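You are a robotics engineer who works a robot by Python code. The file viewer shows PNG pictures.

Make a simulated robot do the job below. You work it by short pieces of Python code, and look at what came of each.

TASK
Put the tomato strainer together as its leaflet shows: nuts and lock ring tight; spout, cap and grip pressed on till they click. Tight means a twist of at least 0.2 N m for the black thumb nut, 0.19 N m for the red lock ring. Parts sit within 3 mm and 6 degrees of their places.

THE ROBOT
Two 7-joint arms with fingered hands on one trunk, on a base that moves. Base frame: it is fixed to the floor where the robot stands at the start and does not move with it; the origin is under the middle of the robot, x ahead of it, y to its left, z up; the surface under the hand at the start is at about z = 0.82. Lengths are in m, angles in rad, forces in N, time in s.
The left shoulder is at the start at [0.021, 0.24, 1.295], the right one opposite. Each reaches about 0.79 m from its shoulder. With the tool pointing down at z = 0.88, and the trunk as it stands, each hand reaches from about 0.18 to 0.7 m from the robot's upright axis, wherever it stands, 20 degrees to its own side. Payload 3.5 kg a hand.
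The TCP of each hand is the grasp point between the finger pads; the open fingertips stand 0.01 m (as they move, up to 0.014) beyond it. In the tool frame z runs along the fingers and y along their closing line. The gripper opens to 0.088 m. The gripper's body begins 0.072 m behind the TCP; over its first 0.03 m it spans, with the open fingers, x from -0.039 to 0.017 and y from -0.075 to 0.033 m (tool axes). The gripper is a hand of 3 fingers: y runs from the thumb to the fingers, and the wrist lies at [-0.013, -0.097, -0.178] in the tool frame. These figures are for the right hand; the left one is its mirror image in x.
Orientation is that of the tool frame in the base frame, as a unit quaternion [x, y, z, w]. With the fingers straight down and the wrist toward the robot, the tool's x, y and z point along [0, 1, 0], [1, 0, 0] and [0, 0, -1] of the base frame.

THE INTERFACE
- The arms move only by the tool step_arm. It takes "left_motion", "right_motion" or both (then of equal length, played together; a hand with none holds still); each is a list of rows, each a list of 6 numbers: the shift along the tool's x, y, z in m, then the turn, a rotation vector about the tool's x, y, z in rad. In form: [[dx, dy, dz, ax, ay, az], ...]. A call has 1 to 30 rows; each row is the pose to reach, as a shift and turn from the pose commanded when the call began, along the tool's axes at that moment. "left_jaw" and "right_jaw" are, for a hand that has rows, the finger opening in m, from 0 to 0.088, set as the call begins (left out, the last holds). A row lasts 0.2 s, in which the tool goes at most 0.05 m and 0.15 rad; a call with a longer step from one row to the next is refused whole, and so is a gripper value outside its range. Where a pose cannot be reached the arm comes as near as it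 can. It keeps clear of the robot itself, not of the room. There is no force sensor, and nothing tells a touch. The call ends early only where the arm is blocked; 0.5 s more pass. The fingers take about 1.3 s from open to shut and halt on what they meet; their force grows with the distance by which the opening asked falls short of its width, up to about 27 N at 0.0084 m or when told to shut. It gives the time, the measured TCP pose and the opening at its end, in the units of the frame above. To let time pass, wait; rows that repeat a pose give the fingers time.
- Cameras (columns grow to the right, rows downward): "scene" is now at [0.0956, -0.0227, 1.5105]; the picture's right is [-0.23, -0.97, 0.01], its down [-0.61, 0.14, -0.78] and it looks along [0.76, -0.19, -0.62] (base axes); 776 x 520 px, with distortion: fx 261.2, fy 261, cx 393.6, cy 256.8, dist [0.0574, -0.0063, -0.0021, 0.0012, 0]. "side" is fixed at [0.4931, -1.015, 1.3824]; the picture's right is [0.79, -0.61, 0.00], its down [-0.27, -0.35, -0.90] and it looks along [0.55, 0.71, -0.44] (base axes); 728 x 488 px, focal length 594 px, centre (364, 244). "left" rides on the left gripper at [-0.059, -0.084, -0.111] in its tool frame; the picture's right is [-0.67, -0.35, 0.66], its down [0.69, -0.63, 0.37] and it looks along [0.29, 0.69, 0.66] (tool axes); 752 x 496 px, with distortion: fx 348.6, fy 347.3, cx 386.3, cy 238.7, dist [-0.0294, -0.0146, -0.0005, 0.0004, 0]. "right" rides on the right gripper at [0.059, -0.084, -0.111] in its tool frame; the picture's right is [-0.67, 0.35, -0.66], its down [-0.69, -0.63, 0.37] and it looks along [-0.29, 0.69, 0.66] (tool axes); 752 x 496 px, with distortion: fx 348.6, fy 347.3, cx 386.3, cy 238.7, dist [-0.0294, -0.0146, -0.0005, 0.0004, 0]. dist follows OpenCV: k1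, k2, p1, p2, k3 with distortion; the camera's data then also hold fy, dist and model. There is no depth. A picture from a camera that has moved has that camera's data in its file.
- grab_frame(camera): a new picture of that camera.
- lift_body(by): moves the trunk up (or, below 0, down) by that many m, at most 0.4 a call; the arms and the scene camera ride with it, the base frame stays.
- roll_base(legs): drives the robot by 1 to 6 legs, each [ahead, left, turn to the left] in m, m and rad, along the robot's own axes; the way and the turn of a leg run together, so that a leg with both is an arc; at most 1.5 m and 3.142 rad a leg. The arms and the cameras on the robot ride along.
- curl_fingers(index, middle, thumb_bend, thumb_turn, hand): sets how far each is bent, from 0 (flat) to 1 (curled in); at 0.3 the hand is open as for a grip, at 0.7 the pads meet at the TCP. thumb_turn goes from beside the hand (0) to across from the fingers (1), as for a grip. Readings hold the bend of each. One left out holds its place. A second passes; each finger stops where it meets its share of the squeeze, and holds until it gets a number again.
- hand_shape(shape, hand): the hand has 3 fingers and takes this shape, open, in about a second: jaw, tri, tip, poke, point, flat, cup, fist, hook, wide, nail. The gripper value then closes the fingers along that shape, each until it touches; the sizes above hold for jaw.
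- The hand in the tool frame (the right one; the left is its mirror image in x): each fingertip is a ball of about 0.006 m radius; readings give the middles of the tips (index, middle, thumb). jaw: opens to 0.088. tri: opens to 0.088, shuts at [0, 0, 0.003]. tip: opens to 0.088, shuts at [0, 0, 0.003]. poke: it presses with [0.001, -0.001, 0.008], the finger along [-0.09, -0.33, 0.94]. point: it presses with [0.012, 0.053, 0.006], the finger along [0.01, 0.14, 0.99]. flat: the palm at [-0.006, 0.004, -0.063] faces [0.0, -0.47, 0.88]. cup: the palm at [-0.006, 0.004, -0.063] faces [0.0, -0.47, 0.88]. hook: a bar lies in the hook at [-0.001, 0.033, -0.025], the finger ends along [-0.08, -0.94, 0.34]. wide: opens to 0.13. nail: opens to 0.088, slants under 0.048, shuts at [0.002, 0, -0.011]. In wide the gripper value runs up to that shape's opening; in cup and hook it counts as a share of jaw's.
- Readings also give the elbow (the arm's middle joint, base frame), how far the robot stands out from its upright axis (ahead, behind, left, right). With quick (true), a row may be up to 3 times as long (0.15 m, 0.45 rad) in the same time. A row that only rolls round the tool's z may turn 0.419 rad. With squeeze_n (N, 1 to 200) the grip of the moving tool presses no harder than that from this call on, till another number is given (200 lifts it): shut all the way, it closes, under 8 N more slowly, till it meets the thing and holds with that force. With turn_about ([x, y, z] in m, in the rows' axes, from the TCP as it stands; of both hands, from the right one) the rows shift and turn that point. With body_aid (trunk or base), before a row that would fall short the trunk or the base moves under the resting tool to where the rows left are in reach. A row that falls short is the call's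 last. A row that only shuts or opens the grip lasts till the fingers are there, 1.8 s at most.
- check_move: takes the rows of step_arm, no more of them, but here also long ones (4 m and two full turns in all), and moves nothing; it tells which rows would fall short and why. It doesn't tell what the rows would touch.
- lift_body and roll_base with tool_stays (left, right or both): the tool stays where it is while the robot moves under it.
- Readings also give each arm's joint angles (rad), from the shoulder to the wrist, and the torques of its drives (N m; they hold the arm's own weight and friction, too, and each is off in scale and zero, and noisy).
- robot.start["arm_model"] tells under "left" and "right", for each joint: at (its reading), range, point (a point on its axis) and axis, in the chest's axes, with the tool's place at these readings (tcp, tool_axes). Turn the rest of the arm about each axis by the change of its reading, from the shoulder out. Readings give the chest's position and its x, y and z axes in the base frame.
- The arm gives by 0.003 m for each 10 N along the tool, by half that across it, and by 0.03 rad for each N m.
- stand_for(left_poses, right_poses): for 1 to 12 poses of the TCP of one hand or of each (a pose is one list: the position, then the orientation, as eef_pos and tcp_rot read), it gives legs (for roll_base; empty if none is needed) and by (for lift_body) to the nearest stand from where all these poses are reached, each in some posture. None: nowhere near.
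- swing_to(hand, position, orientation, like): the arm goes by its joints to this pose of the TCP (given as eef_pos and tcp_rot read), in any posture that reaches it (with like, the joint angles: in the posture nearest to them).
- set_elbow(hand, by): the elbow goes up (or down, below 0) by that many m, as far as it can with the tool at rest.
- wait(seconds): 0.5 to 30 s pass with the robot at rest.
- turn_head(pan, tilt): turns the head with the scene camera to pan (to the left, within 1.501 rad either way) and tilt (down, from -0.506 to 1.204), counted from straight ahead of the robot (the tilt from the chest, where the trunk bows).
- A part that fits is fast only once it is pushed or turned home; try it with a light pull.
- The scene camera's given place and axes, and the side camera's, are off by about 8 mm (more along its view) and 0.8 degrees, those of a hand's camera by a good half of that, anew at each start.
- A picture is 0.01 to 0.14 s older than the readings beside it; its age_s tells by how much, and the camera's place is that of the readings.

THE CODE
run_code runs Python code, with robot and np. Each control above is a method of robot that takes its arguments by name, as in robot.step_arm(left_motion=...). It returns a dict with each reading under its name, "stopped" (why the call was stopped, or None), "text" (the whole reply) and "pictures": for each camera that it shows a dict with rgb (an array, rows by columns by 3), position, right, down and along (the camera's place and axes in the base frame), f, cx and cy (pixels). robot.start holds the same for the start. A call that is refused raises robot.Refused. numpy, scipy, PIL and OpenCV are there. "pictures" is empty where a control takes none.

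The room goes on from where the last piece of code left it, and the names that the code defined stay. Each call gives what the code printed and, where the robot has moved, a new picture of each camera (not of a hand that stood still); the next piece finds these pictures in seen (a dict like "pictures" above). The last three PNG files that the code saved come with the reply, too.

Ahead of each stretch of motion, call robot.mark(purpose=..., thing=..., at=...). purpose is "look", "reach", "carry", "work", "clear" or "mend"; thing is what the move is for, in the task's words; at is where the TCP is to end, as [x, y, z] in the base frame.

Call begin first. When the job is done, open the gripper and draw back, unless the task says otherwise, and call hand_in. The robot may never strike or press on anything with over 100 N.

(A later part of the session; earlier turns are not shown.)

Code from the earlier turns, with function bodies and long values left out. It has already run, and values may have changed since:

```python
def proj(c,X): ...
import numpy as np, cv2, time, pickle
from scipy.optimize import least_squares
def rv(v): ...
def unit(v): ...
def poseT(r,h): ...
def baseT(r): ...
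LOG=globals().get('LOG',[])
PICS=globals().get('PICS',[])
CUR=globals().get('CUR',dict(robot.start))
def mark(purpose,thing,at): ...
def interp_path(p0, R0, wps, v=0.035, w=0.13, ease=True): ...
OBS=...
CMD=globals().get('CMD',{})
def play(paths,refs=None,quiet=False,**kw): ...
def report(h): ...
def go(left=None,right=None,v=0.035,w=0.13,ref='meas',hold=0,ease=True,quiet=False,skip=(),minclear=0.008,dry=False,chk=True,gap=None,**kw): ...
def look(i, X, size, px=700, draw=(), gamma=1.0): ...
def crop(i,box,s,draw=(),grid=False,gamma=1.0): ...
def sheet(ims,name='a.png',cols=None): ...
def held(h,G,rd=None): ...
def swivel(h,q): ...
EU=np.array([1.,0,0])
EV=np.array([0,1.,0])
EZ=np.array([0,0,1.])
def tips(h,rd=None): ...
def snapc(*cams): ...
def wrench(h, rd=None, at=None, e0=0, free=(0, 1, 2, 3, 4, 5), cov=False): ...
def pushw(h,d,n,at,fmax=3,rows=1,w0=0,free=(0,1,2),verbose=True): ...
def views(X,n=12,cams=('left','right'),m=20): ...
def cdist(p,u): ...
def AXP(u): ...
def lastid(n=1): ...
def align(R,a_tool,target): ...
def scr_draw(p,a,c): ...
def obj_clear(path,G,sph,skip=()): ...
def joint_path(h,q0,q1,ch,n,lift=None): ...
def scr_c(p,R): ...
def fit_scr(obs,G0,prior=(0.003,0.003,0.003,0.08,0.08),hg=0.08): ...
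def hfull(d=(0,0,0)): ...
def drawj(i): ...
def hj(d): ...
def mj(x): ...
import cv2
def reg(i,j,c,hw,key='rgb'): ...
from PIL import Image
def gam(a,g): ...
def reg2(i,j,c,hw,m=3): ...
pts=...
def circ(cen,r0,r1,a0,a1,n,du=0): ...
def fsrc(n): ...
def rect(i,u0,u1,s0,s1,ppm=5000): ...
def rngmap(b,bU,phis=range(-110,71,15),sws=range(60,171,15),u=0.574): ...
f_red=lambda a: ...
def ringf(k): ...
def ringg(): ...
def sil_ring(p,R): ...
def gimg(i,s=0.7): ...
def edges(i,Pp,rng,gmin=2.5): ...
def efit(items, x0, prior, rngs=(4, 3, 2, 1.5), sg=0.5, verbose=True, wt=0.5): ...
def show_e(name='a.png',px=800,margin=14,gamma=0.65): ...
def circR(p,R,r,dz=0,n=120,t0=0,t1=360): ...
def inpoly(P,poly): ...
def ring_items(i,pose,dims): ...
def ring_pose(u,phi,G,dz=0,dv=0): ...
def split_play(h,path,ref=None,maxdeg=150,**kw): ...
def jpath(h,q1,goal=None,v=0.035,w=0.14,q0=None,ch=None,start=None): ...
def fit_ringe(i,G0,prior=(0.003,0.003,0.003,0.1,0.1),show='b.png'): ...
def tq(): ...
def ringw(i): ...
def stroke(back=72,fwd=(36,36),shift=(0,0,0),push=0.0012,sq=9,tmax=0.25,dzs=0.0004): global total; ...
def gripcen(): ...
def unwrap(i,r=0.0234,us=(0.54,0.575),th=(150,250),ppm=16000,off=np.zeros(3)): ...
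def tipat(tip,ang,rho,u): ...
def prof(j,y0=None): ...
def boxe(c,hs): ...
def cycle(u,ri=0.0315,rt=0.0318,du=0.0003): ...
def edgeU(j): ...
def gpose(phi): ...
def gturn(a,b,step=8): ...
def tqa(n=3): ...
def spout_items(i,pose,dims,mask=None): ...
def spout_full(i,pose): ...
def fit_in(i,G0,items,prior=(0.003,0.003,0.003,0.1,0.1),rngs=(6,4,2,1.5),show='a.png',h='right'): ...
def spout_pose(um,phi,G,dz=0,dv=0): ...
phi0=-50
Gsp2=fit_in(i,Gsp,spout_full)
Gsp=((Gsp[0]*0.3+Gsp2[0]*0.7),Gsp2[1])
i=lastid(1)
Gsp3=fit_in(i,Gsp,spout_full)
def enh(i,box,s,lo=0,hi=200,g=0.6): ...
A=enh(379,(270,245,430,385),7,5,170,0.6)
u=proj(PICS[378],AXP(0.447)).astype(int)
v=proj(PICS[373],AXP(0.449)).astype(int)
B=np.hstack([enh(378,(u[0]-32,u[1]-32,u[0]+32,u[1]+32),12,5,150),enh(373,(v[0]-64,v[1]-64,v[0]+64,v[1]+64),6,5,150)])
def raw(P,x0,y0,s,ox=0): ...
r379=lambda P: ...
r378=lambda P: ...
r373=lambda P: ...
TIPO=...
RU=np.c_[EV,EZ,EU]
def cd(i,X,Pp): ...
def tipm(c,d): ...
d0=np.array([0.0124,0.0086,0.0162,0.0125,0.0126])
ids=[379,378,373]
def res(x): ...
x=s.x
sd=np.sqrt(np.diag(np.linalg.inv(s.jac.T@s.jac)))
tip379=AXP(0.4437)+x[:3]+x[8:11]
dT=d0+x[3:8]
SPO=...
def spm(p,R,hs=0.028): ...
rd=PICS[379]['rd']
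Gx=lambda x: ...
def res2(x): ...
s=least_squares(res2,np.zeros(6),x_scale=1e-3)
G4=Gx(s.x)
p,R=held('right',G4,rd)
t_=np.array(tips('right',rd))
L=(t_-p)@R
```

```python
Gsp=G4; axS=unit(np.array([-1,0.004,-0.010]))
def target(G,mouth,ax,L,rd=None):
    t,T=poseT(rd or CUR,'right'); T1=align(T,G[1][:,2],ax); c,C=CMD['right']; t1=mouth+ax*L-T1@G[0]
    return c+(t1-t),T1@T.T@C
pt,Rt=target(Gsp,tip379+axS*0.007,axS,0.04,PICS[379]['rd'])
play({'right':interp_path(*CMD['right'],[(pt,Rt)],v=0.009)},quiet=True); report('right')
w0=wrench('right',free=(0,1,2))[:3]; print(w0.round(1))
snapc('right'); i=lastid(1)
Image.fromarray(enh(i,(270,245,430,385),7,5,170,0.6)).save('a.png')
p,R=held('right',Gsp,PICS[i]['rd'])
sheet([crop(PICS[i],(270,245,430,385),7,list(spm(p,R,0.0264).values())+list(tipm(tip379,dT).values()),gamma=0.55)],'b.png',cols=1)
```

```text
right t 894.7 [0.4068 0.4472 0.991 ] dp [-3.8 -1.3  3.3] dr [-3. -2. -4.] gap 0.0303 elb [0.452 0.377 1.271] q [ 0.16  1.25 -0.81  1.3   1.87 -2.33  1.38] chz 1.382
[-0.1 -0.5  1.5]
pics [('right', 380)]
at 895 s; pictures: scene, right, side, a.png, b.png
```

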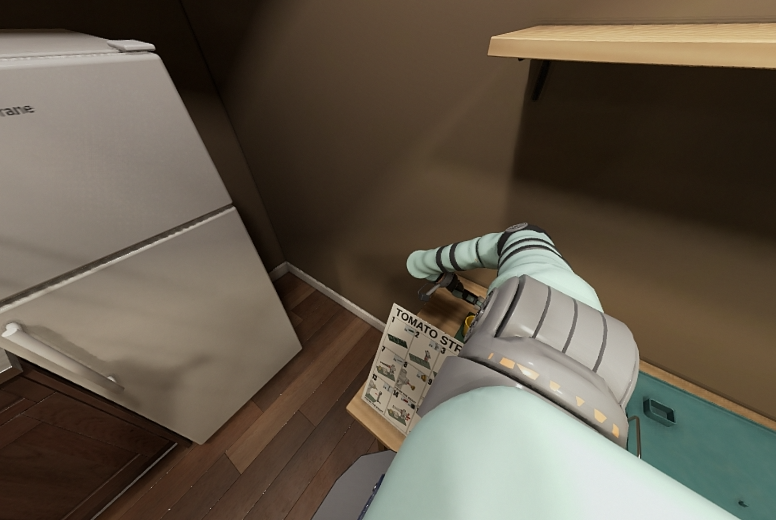

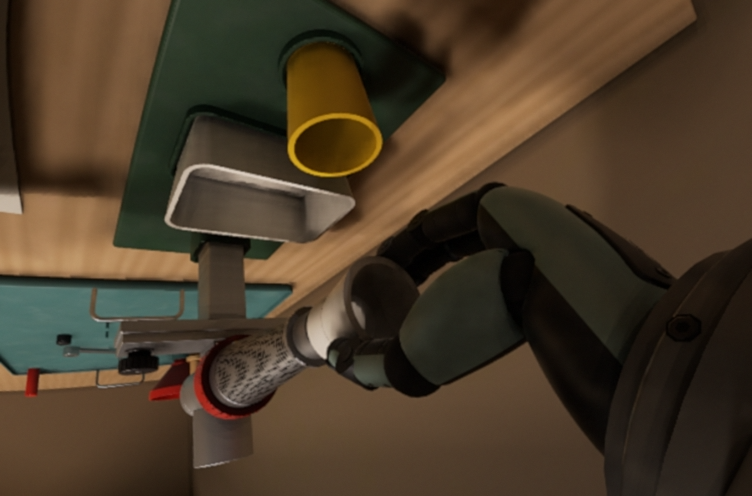

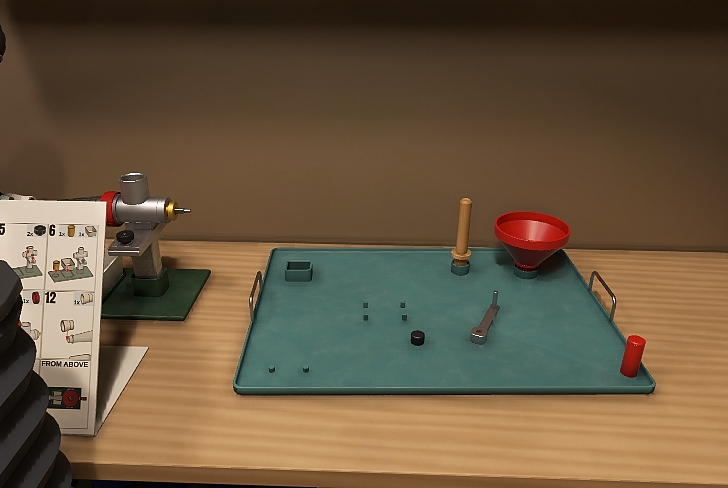

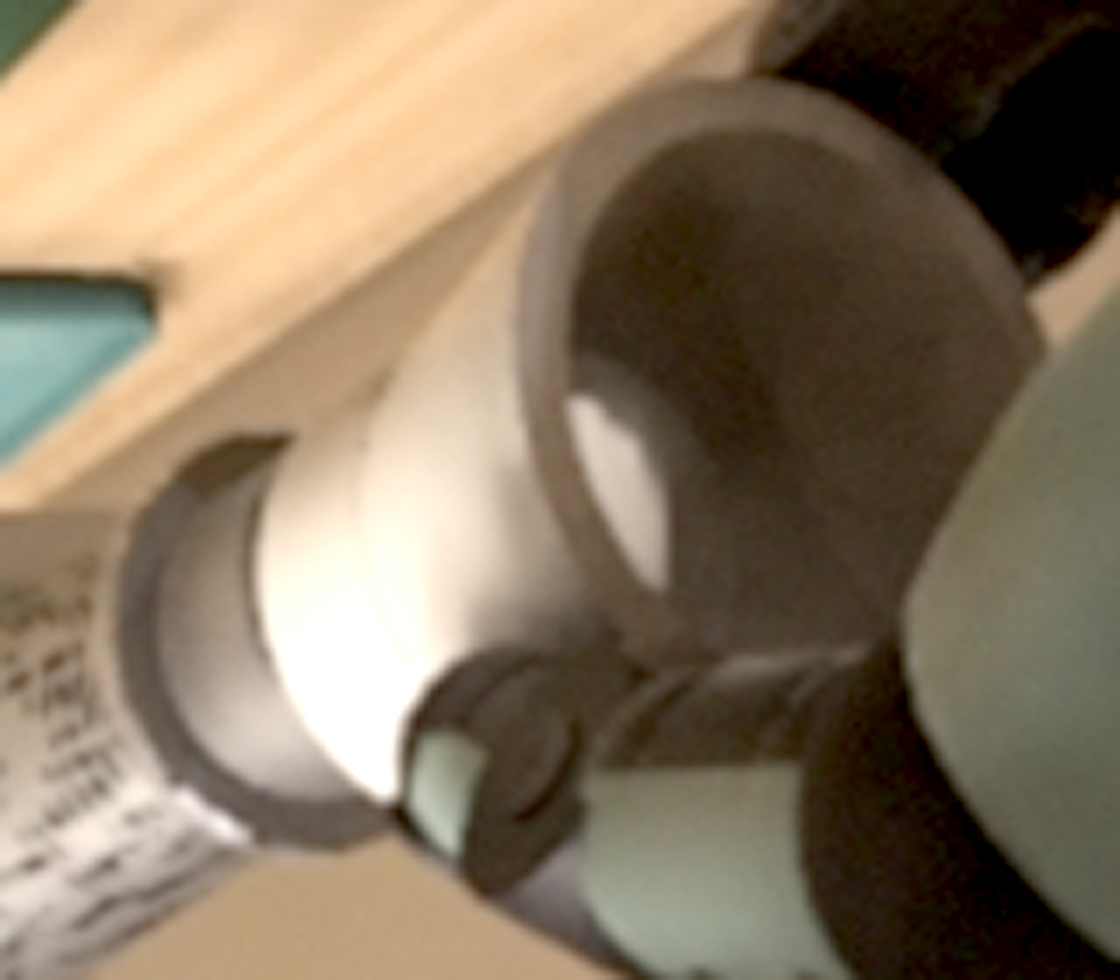

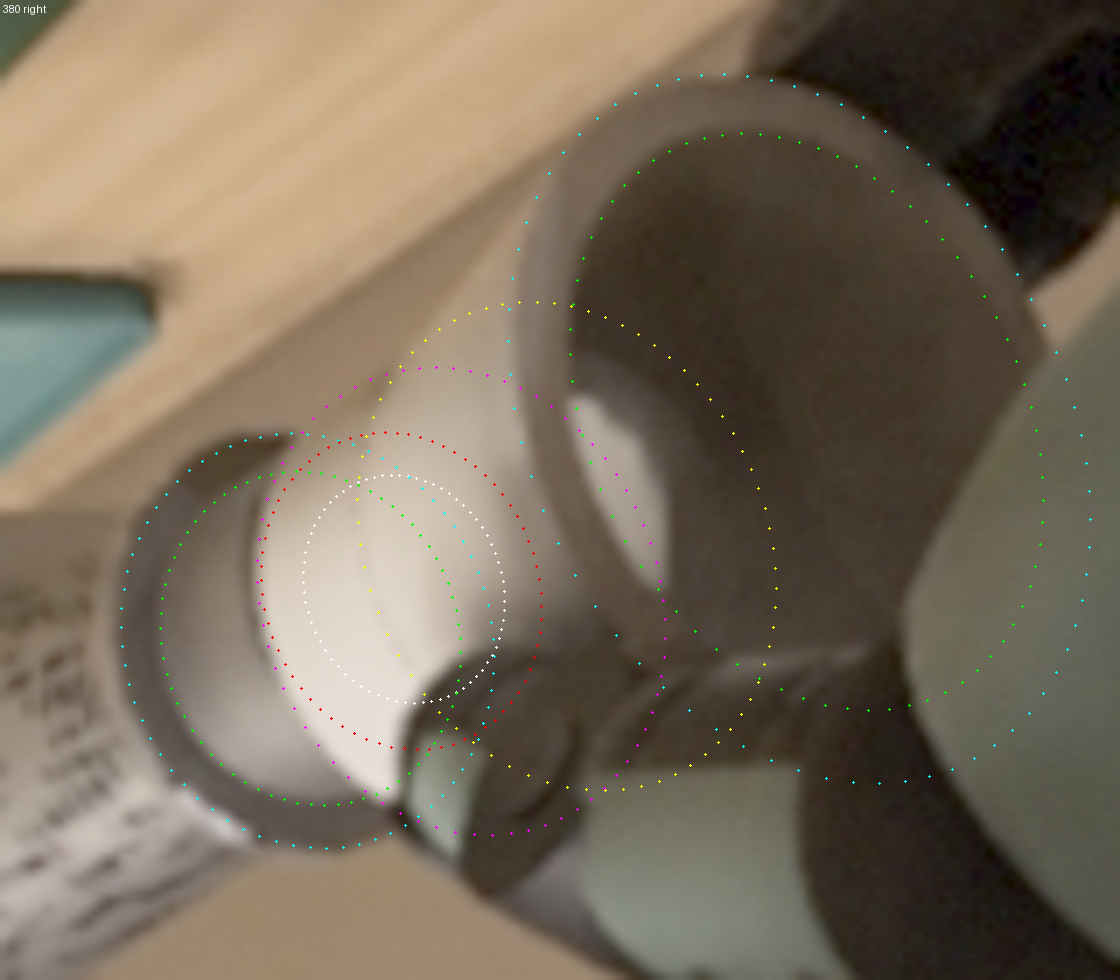

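```python
i=380
O=dict(bead=r379([(270,436),(200,455),(140,520),(117,610),(130,700),(175,780),(250,838),(320,850),(385,830)]),base=r379([(200,500),(162,580),(165,670),(215,755),(300,800)]))
def res3(x): M=tipm(tip379+x,dT); return np.r_[np.concatenate([cd(i,M[k],v) for k,v in O.items()])/0.5,x/0.0012]
s=least_squares(res3,np.zeros(3),x_scale=1e-3); tip380=tip379+s.x
p,R=held('right',Gsp,PICS[i]['rd']); m=p-R[:,2]*0.04; print((s.x*1e3).round(1),'mouth-tip',((m-tip380)*1e3).round(1),R[:,2].round(3))
mark('work','white spout',AXP(0.428))
d=tip380+axS*0.003-m
c,C=CMD['right']; play({'right':[(c+d*0.6,C),(c+d,C)]},quiet=True)
print((wrench('right',free=(0,1,2))[:3]-w0).round(1))
ok=pushw('right',-axS*0.009,5,None,fmax=2.5,rows=1,w0=w0); print(ok)
snapc('right'); i=lastid(1); Image.fromarray(enh(i,(270,245,430,385),7,5,170,0.6)).save('a.png')
```

```text
[-0.2 -0.5 -0.2] mouth-tip [-7.1  1.2  2.5] [-1.     0.005 -0.014]
[-0.9  0.6 -1. ]
0 moved [ 1.1 -0.7  0. ] F [-0.6  0.2  0.2] gap 0.0304
1 moved [ 2.7 -2.6 -1.2] F [-0.1 -0.   0.4] gap 0.0304
2 moved [ 5.6 -2.7 -1.2] F [-0.2  0.1  0.6] gap 0.0297
3 moved [ 7.3 -2.  -0.7] F [-0.6  0.2 -0.1] gap 0.0297
4 moved [ 8.7 -1.2 -0.2] F [-0.4  0.1  0.2] gap 0.0297
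True
pics [('right', 381)]
at 898 s; pictures: scene, right, side, a.png
```

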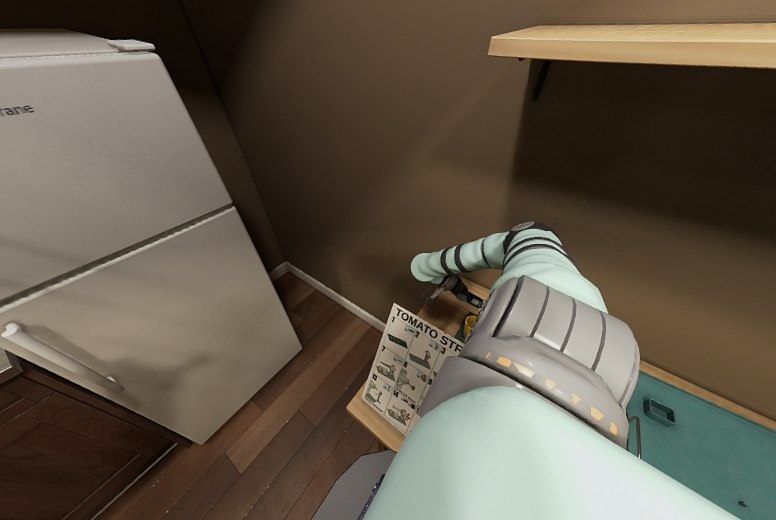

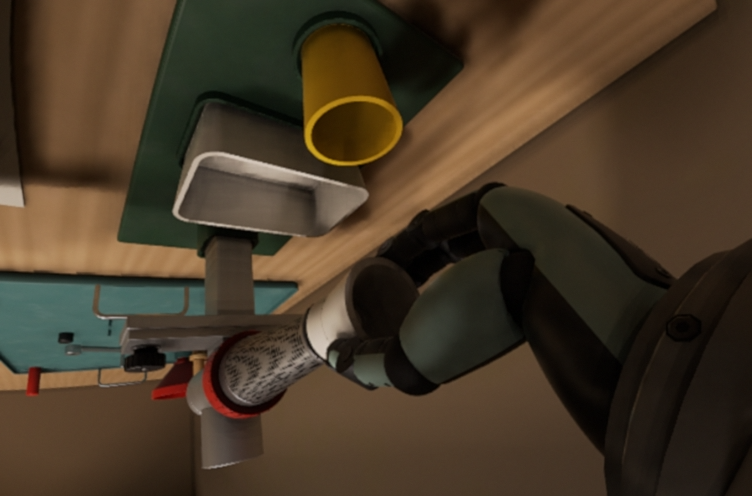

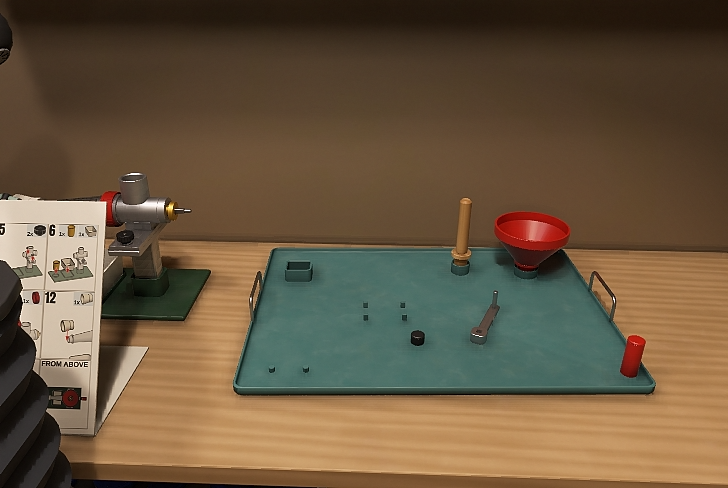

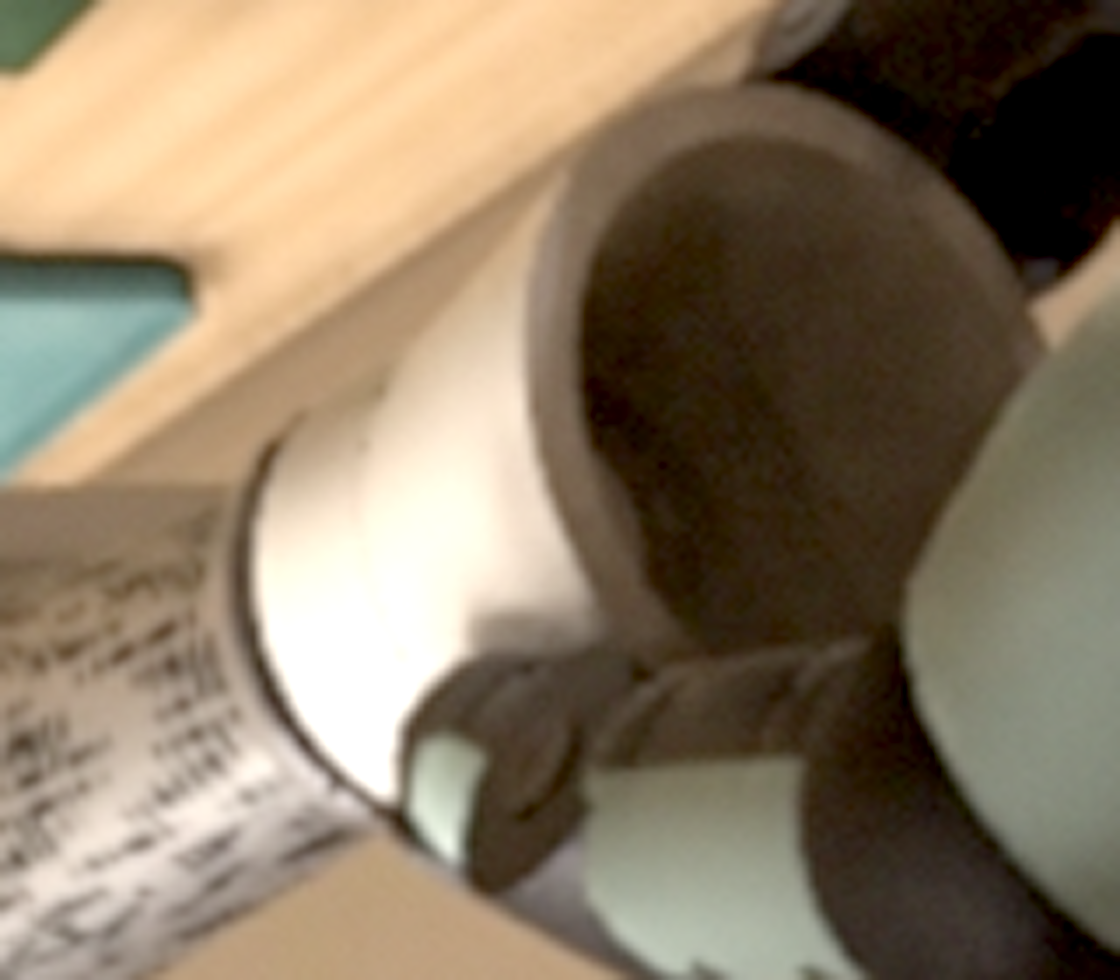

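```python
def neckshift(j): return (reg2(297,j,proj(PICS[297],pts['neck'][0][None])[0],pts['neck'][1])*1.75).round(1)
def press(d,n,w0,fmax,h='right',side=True,hand=True):
    u=unit(d); m0=poseT(CUR,h)[0]; out=[]
    for k in range(n):
        p,T=CMD[h]; r=play({h:[(p+np.array(d),T)]},quiet=True); f=wrench(h,None,None,free=(0,1,2))[:3]-w0
        s=''
        import io,contextlib
        with contextlib.redirect_stdout(io.StringIO()):
            if side: snapc('side'); j=lastid(1); s=' neck %s side %d'%(neckshift(j),j)
            if hand: snapc(h); s+=' hand %d'%lastid(1); out.append(lastid(1))
        print(k,'moved',((poseT(CUR,h)[0]-m0)*1e3).round(1),'F',f.round(1),'gap',CUR[h+'_finger_gap'],s)
        if f@u>fmax or r['stopped']: break
    return out
hs=press(-axS*0.0017,9,w0,9)
sheet([crop(PICS[k],(280,270,390,380),4,gamma=0.55) for k in hs[-8:]],'a.png',cols=4)
```

```text
0 moved [3.  0.2 1. ] F [-0.4  0.3  0.2] gap 0.0297  neck [0.9 0.1] side 382 hand 383
1 moved [4.3 0.7 0.3] F [-0.4  0.3 -0. ] gap 0.03  neck [0.5 0. ] side 384 hand 385
2 moved [ 5.6 -0.7  0.5] F [ 0.3 -0.   0.5] gap 0.0309  neck [0.8 0.1] side 386 hand 387
3 moved [5.3 0.8 0.3] F [2.  0.7 0. ] gap 0.0309  neck [1.4 0.1] side 388 hand 389
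4 moved [7.4 0.  0.1] F [ 3.   1.3 -1.2] gap 0.0308  neck [1.9 0. ] side 390 hand 391
5 moved [8.7 0.8 1.2] F [ 5.2  0.4 -1.2] gap 0.0305  neck [2.1 0. ] side 392 hand 393
6 moved [7.5 0.5 0.5] F [ 6.5  1.2 -2.1] gap 0.0306  neck [ 2.6 -0. ] side 394 hand 395
7 moved [8.2 0.6 0.6] F [ 8.7  0.7 -2.2] gap 0.0307  neck [ 3.2 -0. ] side 396 hand 397
8 moved [9.  0.1 1.2] F [10.6  0.3 -1.9] gap 0.0309  neck [ 3.3 -0. ] side 398 hand 399
at 902 s; pictures: scene, right, side, a.png
```

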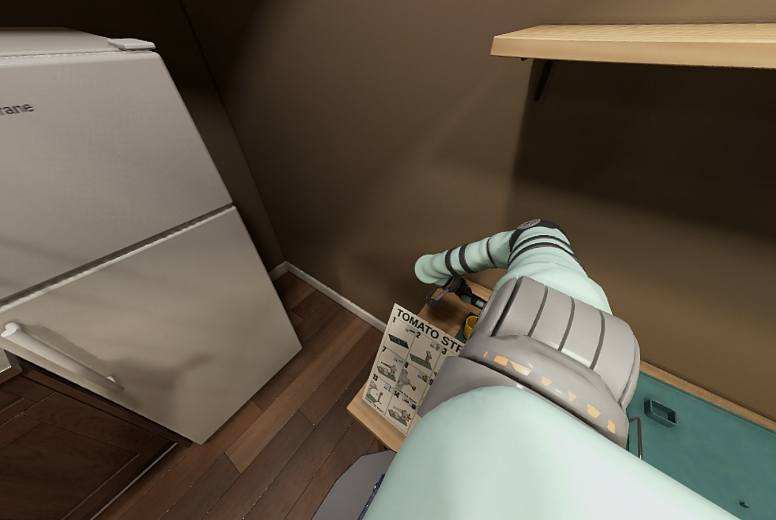

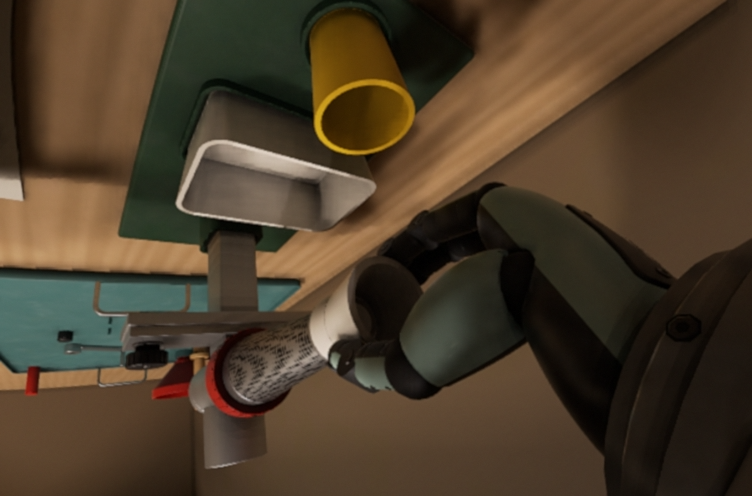

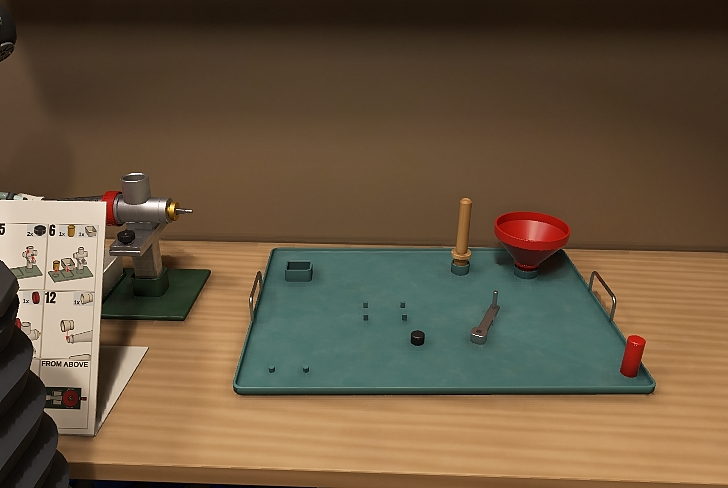

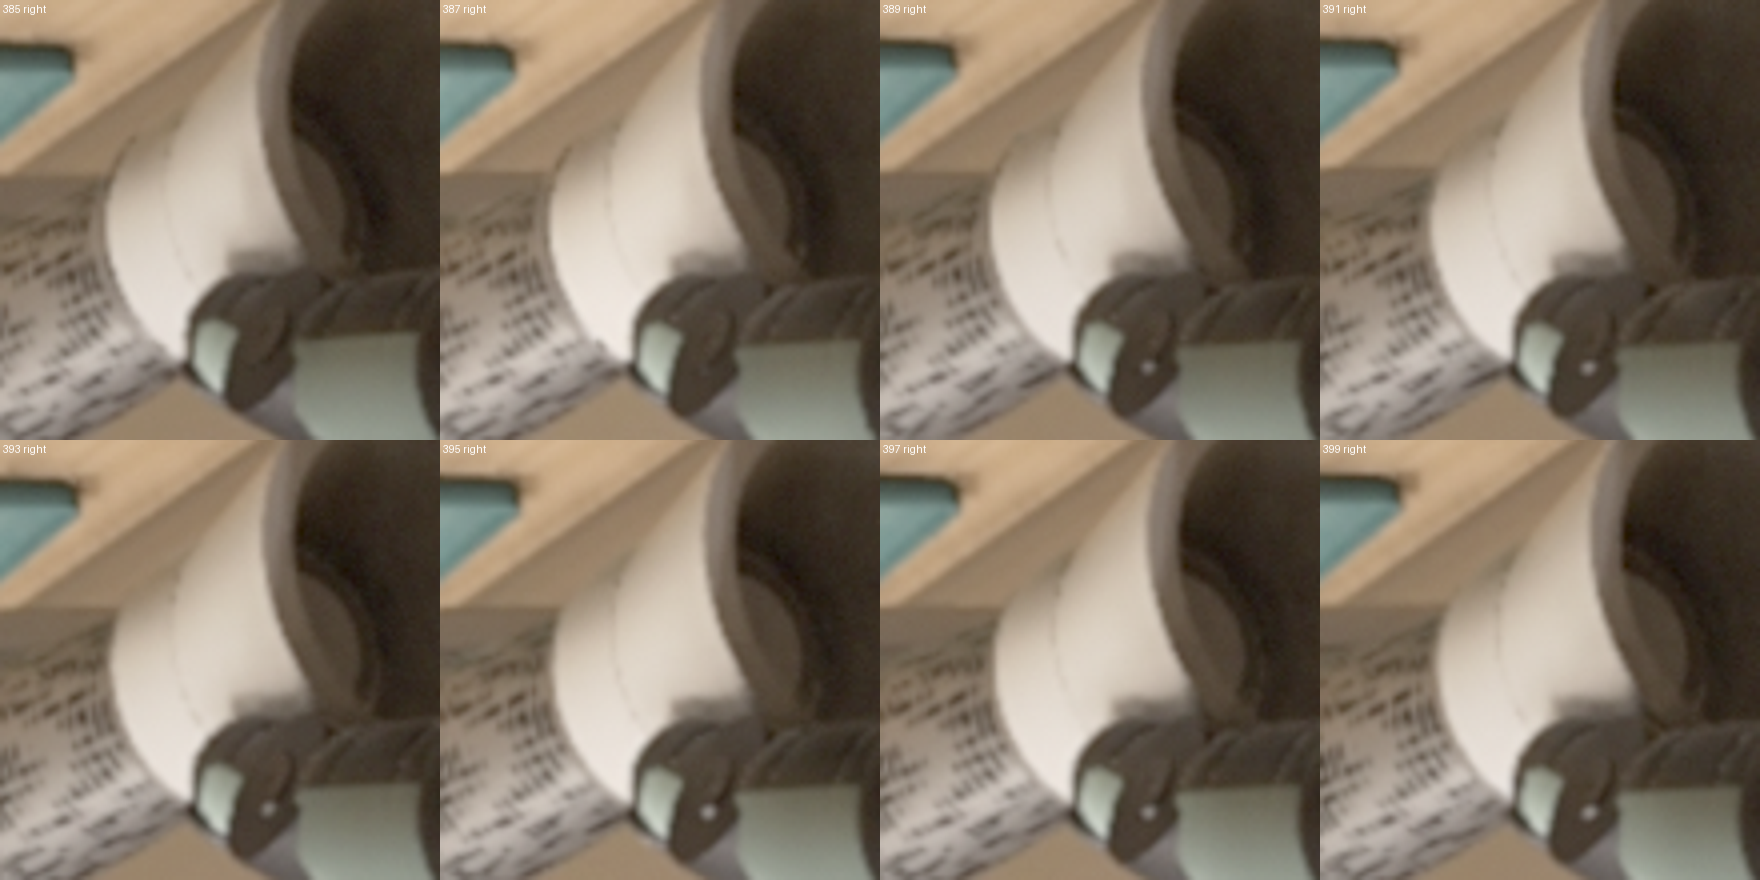

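```python
for j in (382,388,392,398):
    print(j,'plate corner',(reg2(382,j,(200,272),(10,6))*1.75).round(2),'front',(reg2(382,j,(178,318),(10,6))*1.75).round(2),'socket',(reg2(382,j,(162,280),(8,8))*1.75).round(2),'post',(reg2(382,j,(155,258),(8,6))*1.75).round(2),'nut',(reg2(382,j,(126,237),(9,7))*1.75).round(2))
for k in (381,383,385,387,389,391,393,395,397,399):
    a=reg(387,k,(288,342),(12,14))[0]; b=reg(387,k,(322,312),(9,14))[0]; c_=reg(387,k,(345,290),(8,14))[0]; print(k,'mesh',a,'sleeve',b,'rim',c_,'rel',(a-b).round(2))
X=tip380+[0.02,-0.008,0.012]; print('px per mm U',proj(PICS[399],X+[0.001,0,0])-proj(PICS[399],X))
```

```text
382 plate corner [0. 0.] front [0. 0.] socket [-0. -0.] post [-0.  0.] nut [-0.  0.]
388 plate corner [-0.03  0.01] front [0.01 0.01] socket [0.01 0.03] post [ 0.09 -0.51] nut [ 0.29 -0.  ]
392 plate corner [-0.01 -0.  ] front [0.   0.01] socket [-0.03  0.06] post [ 0.23 -0.71] nut [ 0.94 -0.15]
398 plate corner [-0.03  0.01] front [ 0.02 -0.07] socket [0.01 0.01] post [ 0.45 -1.41] nut [ 1.77 -0.09]
381 mesh [-3.625  0.875] sleeve [-0.25 -1.  ] rim [-0.125  0.125] rel [-3.38  1.88]
383 mesh [-2.25  -0.125] sleeve [-0.25 -1.  ] rim [0.    0.125] rel [-2.    0.88]
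385 mesh [-0.75  -0.125] sleeve [-0.375 -0.5  ] rim [-0.5   0.25] rel [-0.38  0.38]
387 mesh [0. 0.] sleeve [0. 0.] rim [0. 0.] rel [0. 0.]
389 mesh [ 0.75  -0.625] sleeve [ 0.25  -0.125] rim [ 0.625 -0.5  ] rel [ 0.5 -0.5]
391 mesh [ 1.375 -0.5  ] sleeve [ 0.625 -0.125] rim [0.5 0. ] rel [ 0.75 -0.38]
393 mesh [1.875 0.125] sleeve [0.875 0.125] rim [0.875 0.125] rel [1. 0.]
395 mesh [2.25 0.5 ] sleeve [1.375 0.375] rim [1.25  0.875] rel [0.88 0.12]
397 mesh [2.375 0.25 ] sleeve [ 2.125 -0.25 ] rim [2.   0.25] rel [0.25 0.5 ]
399 mesh [3.25 0.  ] sleeve [ 2.875 -0.375] rim [2.75  0.125] rel [0.38 0.38]
px per mm U [-1.0251  0.4564]
at 902 s; pictures: none, as the robot has not moved
```

```python
p,R=CMD['right']; play({'right':[(p+axS*0.004,R),(p+axS*0.008,R)]},quiet=True); print((wrench('right',free=(0,1,2))[:3]-w0).round(1))
hs=press(axS*0.002,5,w0,3.0)
for k in hs:
    a=reg(387,k,(288,342),(12,14))[0]; b=reg(387,k,(322,312),(9,14))[0]; print(k,'mesh',a,'sleeve',b,'rel',(a-b).round(2))
```

```text
[ 0.1  0.7 -0.5]
0 moved [-0.7 -1.2 -2.2] F [-1.9  0.3  0.7] gap 0.0304  neck [0.5 0. ] side 400 hand 401
1 moved [-1.1 -1.  -1.7] F [-4.3  0.4  1.8] gap 0.0305  neck [-0.3  0. ] side 402 hand 403
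401 mesh [ 1.875 -0.125] sleeve [0.625 0.25 ] rel [ 1.25 -0.38]
403 mesh [ 1.375 -0.125] sleeve [0.125 0.125] rel [ 1.25 -0.25]
at 904 s; pictures: scene, right, side
```

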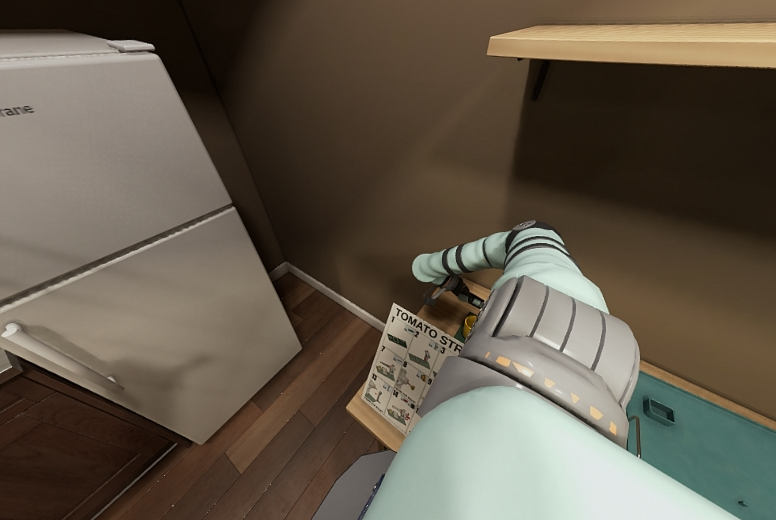

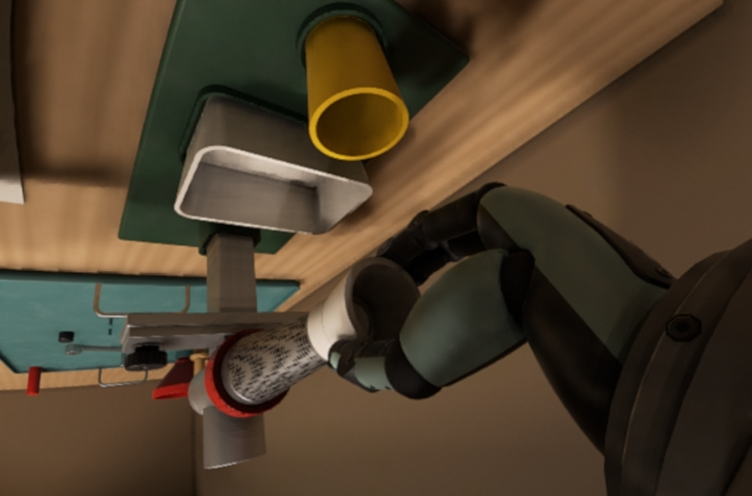

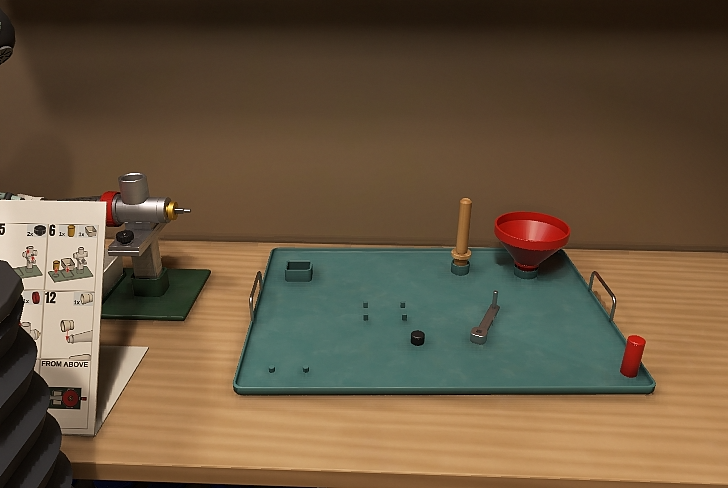

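```python
OBS['spout']=('c',AXP(0.416),AXP(0.457),0.0225)
last=None
for k,(nm,kw,r) in enumerate(LOG):
    if 'right_eef_pos' not in r: continue
    p,R=poseT(r,'right')
    if 0.66<p[0]<1.4 and 215<k<330 and (nm!='step_arm' or last is None or np.linalg.norm(p-last)>0.03):
        print(k,nm,baseT(r)[0].round(3),p.round(3),'z',R[:,2].round(2),'y',R[:,1].round(2),np.round(r['right_joint angles'],2),swivel('right',np.array(r['right_joint angles']))); last=p
hc=np.array([1.2,0.365,0.838])
vs=views(np.array([1.1825,0.3226,0.838]),n=12,cams=('right',))
sheet([look(i,hc,0.15,450,gamma=0.75) for i in vs],'a.png',cols=4)
```

```text
234 step_arm 0.953 [1.031 0.504 0.934] z [ 0.26  0.01 -0.97] y [-0.04  1.    0.  ] [-0.91  0.24  1.06  2.16  0.88 -1.66  1.12] 63
235 hand_shape 0.953 [1.031 0.504 0.934] z [ 0.26  0.01 -0.97] y [-0.04  1.    0.  ] [-0.91  0.24  1.06  2.16  0.88 -1.66  1.12] 63
236 step_arm 0.953 [1.033 0.505 0.868] z [ 0.26  0.01 -0.97] y [-0.04  1.    0.  ] [-0.84  0.18  0.96  2.02  0.67 -1.46  1.04] 63
238 step_arm 0.953 [1.033 0.505 0.9  ] z [ 0.26  0.01 -0.97] y [-0.04  1.    0.  ] [-0.87  0.2   1.    2.09  0.77 -1.55  1.06] 63
239 step_arm 0.953 [0.896 0.52  0.983] z [ 0.26 -0.01 -0.96] y [0.06 1.   0.  ] [-0.5   0.53  1.01  2.15  1.12 -2.46  1.67] 42
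240 lift_body 0.953 [0.894 0.52  1.122] z [ 0.26 -0.01 -0.96] y [0.06 1.   0.  ] [ 0.08  0.27  1.33  2.15  0.42 -2.3   0.83] 0
241 set_elbow 0.953 [0.896 0.52  1.122] z [ 0.26 -0.01 -0.96] y [0.06 1.   0.  ] [-0.92  0.9   0.8   2.12  1.3  -2.16  2.02] 81
254 roll_base 1.191 [1.06  0.475 1.104] z [ 0.07  0.02 -1.  ] y [-0.22  0.98  0.  ] [-0.87  0.82  0.7   2.28  1.1  -1.88  1.84] 75
255 roll_base 1.354 [1.238 0.455 1.104] z [ 0.06  0.02 -1.  ] y [-0.2   0.98  0.  ] [-0.87  0.82  0.7   2.28  1.09 -1.88  1.84] 75
256 step_arm 1.354 [1.146 0.242 0.95 ] z [ 0.01 -0.   -1.  ] y [-0.57  0.82 -0.01] [-0.55  0.66 -0.23  2.28  0.34 -1.72  1.95] 57
257 step_arm 1.354 [1.149 0.246 0.879] z [-0.01  0.   -1.  ] y [-0.57  0.82  0.  ] [-0.5   0.66 -0.36  2.03  0.15 -1.47  2.01] 63
259 step_arm 1.354 [1.15  0.247 0.919] z [-0.01  0.   -1.  ] y [-0.57  0.82  0.  ] [-0.54  0.68 -0.29  2.18  0.25 -1.59  1.99] 60
260 step_arm 1.354 [1.14  0.435 1.123] z [ 0.01 -0.   -1.  ] y [-0.31  0.95 -0.  ] [-0.68  1.07  0.56  2.22  1.2  -1.89  1.98] 78
270 roll_base 1.143 [0.936 0.442 1.086] z [ 0.  0. -1.] y [-0.05  1.    0.  ] [-0.49  0.9   0.44  2.13  1.13 -2.16  2.21] 66
271 step_arm 1.143 [0.982 0.395 0.901] z [ 0.    0.01 -1.  ] y [-0.04  1.    0.01] [-0.55  0.7   0.01  1.88  0.48 -1.61  2.21] 72
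272 step_arm 1.143 [0.98  0.391 0.848] z [-0. -0. -1.] y [-0.04  1.   -0.  ] [-0.48  0.67 -0.09  1.69  0.35 -1.44  2.22] 75
275 step_arm 1.143 [0.828 0.444 1.086] z [ 0.08  0.   -1.  ] y [0.04 1.   0.  ] [ 0.06  0.76  0.29  1.79  1.09 -2.55  2.27] 42
306 roll_base 1.088 [0.919 0.455 1.085] z [-0. -0. -1.] y [-0.  1. -0.] [-0.6   0.81  0.56  2.18  1.1  -2.12  2.13] 66
307 step_arm 1.087 [1.062 0.583 0.882] z [-0.   -0.01 -1.  ] y [-0.    1.   -0.01] [-0.64  0.69  0.44  1.3   0.56 -0.88  1.42] 84
308 step_arm 1.087 [1.061 0.584 0.846] z [-0.  0. -1.] y [0. 1. 0.] [-0.55  0.67  0.39  1.14  0.47 -0.77  1.41] 81
311 step_arm 1.087 [1.061 0.584 0.886] z [-0.  0. -1.] y [0. 1. 0.] [-0.65  0.69  0.45  1.32  0.55 -0.9   1.44] 81
312 step_arm 1.087 [0.9   0.503 0.964] z [-0.38  0.01 -0.93] y [0. 1. 0.] [-0.56  0.54  0.51  1.78  0.51 -1.11  1.72] 60
313 roll_base 1.15 [0.964 0.503 0.964] z [-0.39  0.   -0.92] y [-0.  1.  0.] [-0.56  0.54  0.51  1.78  0.51 -1.11  1.72] 60
314 step_arm 1.15 [0.741 0.446 0.992] z [-1.   -0.02  0.  ] y [-0.02  1.   -0.01] [-0.05  0.23  0.55  1.19  0.13  0.34  1.51] 21
316 step_arm 1.15 [0.706 0.444 0.99 ] z [-1.   -0.02  0.  ] y [-0.02  1.   -0.  ] [0.05 0.25 0.56 1.07 0.12 0.37 1.46] 18
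[(1508, 267, 'r', 33, -172), (1459, 266, 'r', 38, -176), (1283, 215, 'r', 47, 80), (1162, 91, 'r', 20, 141), (1072, 94, 'r', 30, 141), (914, 263, 'r', 58, -174), (876, 271, 'r', 79, -40), (821, 87, 'r', 48, 141), (808, 318, 'r', 67, -21), (462, 15, 'r', 21, 31), (450, 366, 'r', 17, -6), (437, 212, 'r', 11, -16)]
at 904 s; pictures: a.png
```

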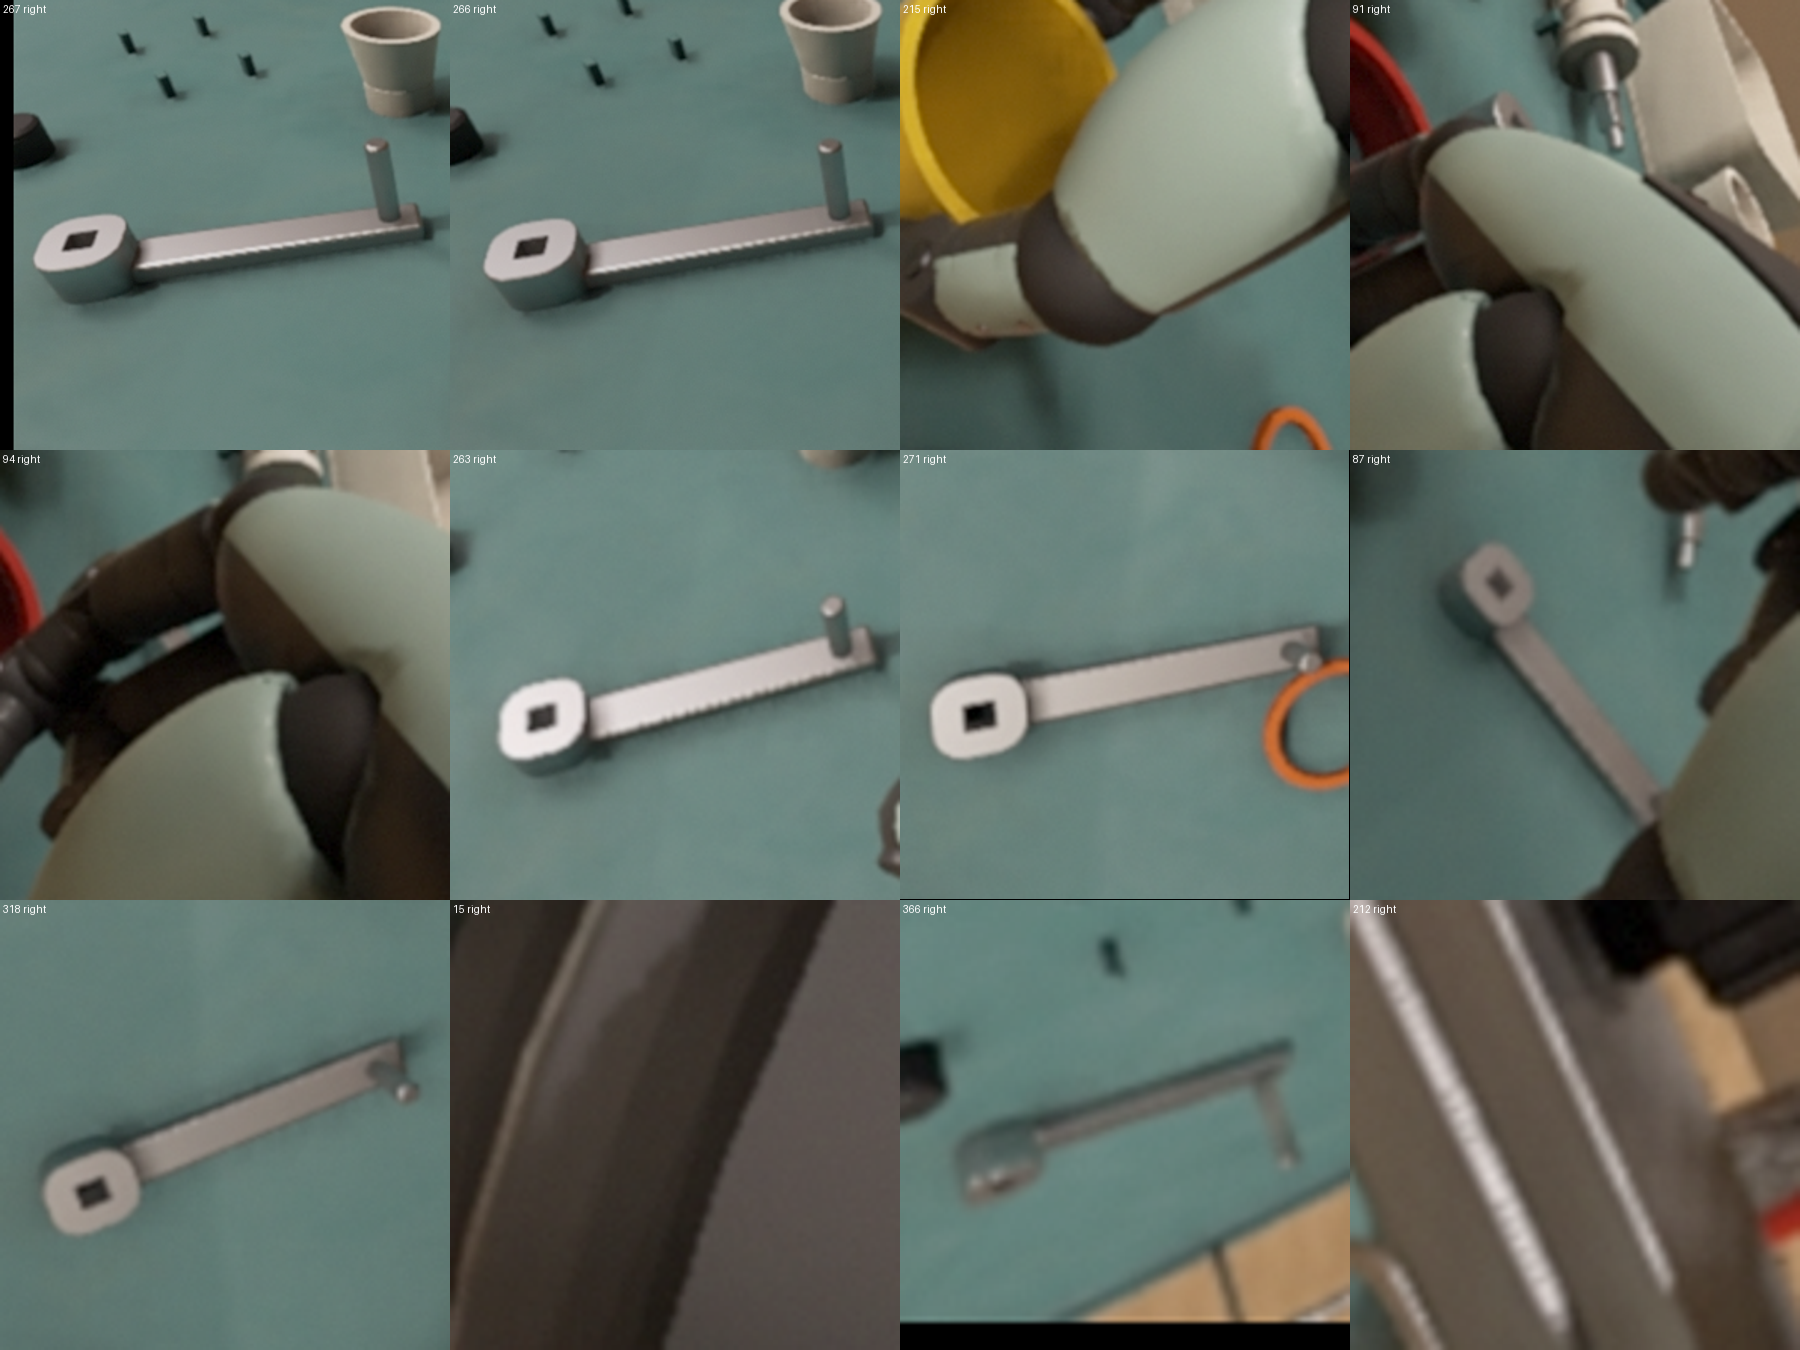

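```python
hub=np.array([1.1825,0.3226,0.838]); pe=np.array([1.222,0.409,0.845])
def box_at(i,X,size):
    c=PICS[i]; u=proj(c,X); hw=int(size/2/((X-c['position'])@c['along'])*c['f']); x,y=int(round(u[0])),int(round(u[1])); return (x-hw,y-hw,x+hw,y+hw)
BX={}
def tiles(L,px=450,cols=4,name='a.png',g=0.75,lo=0,hi=255):
    ims=[]; BX.clear()
    for k,(i,X,size) in enumerate(L):
        b=box_at(i,np.array(X),size); s=px/(b[2]-b[0]); BX[k]=(i,b[0],b[1],s,(k%cols)*px,(k//cols)*px)
        im=Image.fromarray(PICS[i]['rgb']).crop(b).resize((px,px),Image.BICUBIC); a=(np.clip((np.asarray(im).astype(float)-lo)/(hi-lo),0,1)**g*255).astype(np.uint8).copy(); cv2.putText(a,'%d:%d'%(k,i),(3,14),0,0.5,(255,255,0)); ims.append(a)
    while len(ims)%cols: ims.append(np.zeros_like(ims[0]))
    Image.fromarray(np.vstack([np.hstack(ims[k:k+cols]) for k in range(0,len(ims),cols)])).save(name); BX['px']=px; BX['cols']=cols
def pk(*P):
    # sheet coordinates -> (picture, raw pixel coordinates)
    P=np.array(P,float); k=int(P[0,0]//BX['px'])+BX['cols']*int(P[0,1]//BX['px']); i,x0,y0,s,ox,oy=BX[k]; return i,(P-[ox,oy]+0.5)/s-0.5+[x0,y0]
tiles([(i,hub,0.05) for i in (267,263,271,318)]+[(i,pe,0.06) for i in (267,263,271,318)]+[(374,hub,0.05),(374,pe,0.06),(319,hub,0.05),(319,pe,0.07)])
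for i in (267,263,271,318,374): print(i,baseT(PICS[i]['rd']).round(3))
```

```text
267 [  1.431  -0.135 180.49 ]
263 [  1.431  -0.135 180.49 ]
271 [  1.431  -0.135 180.49 ]
318 [  1.276  -0.135 179.86 ]
374 [  1.308  -0.134 180.261]
at 904 s; pictures: a.png
```

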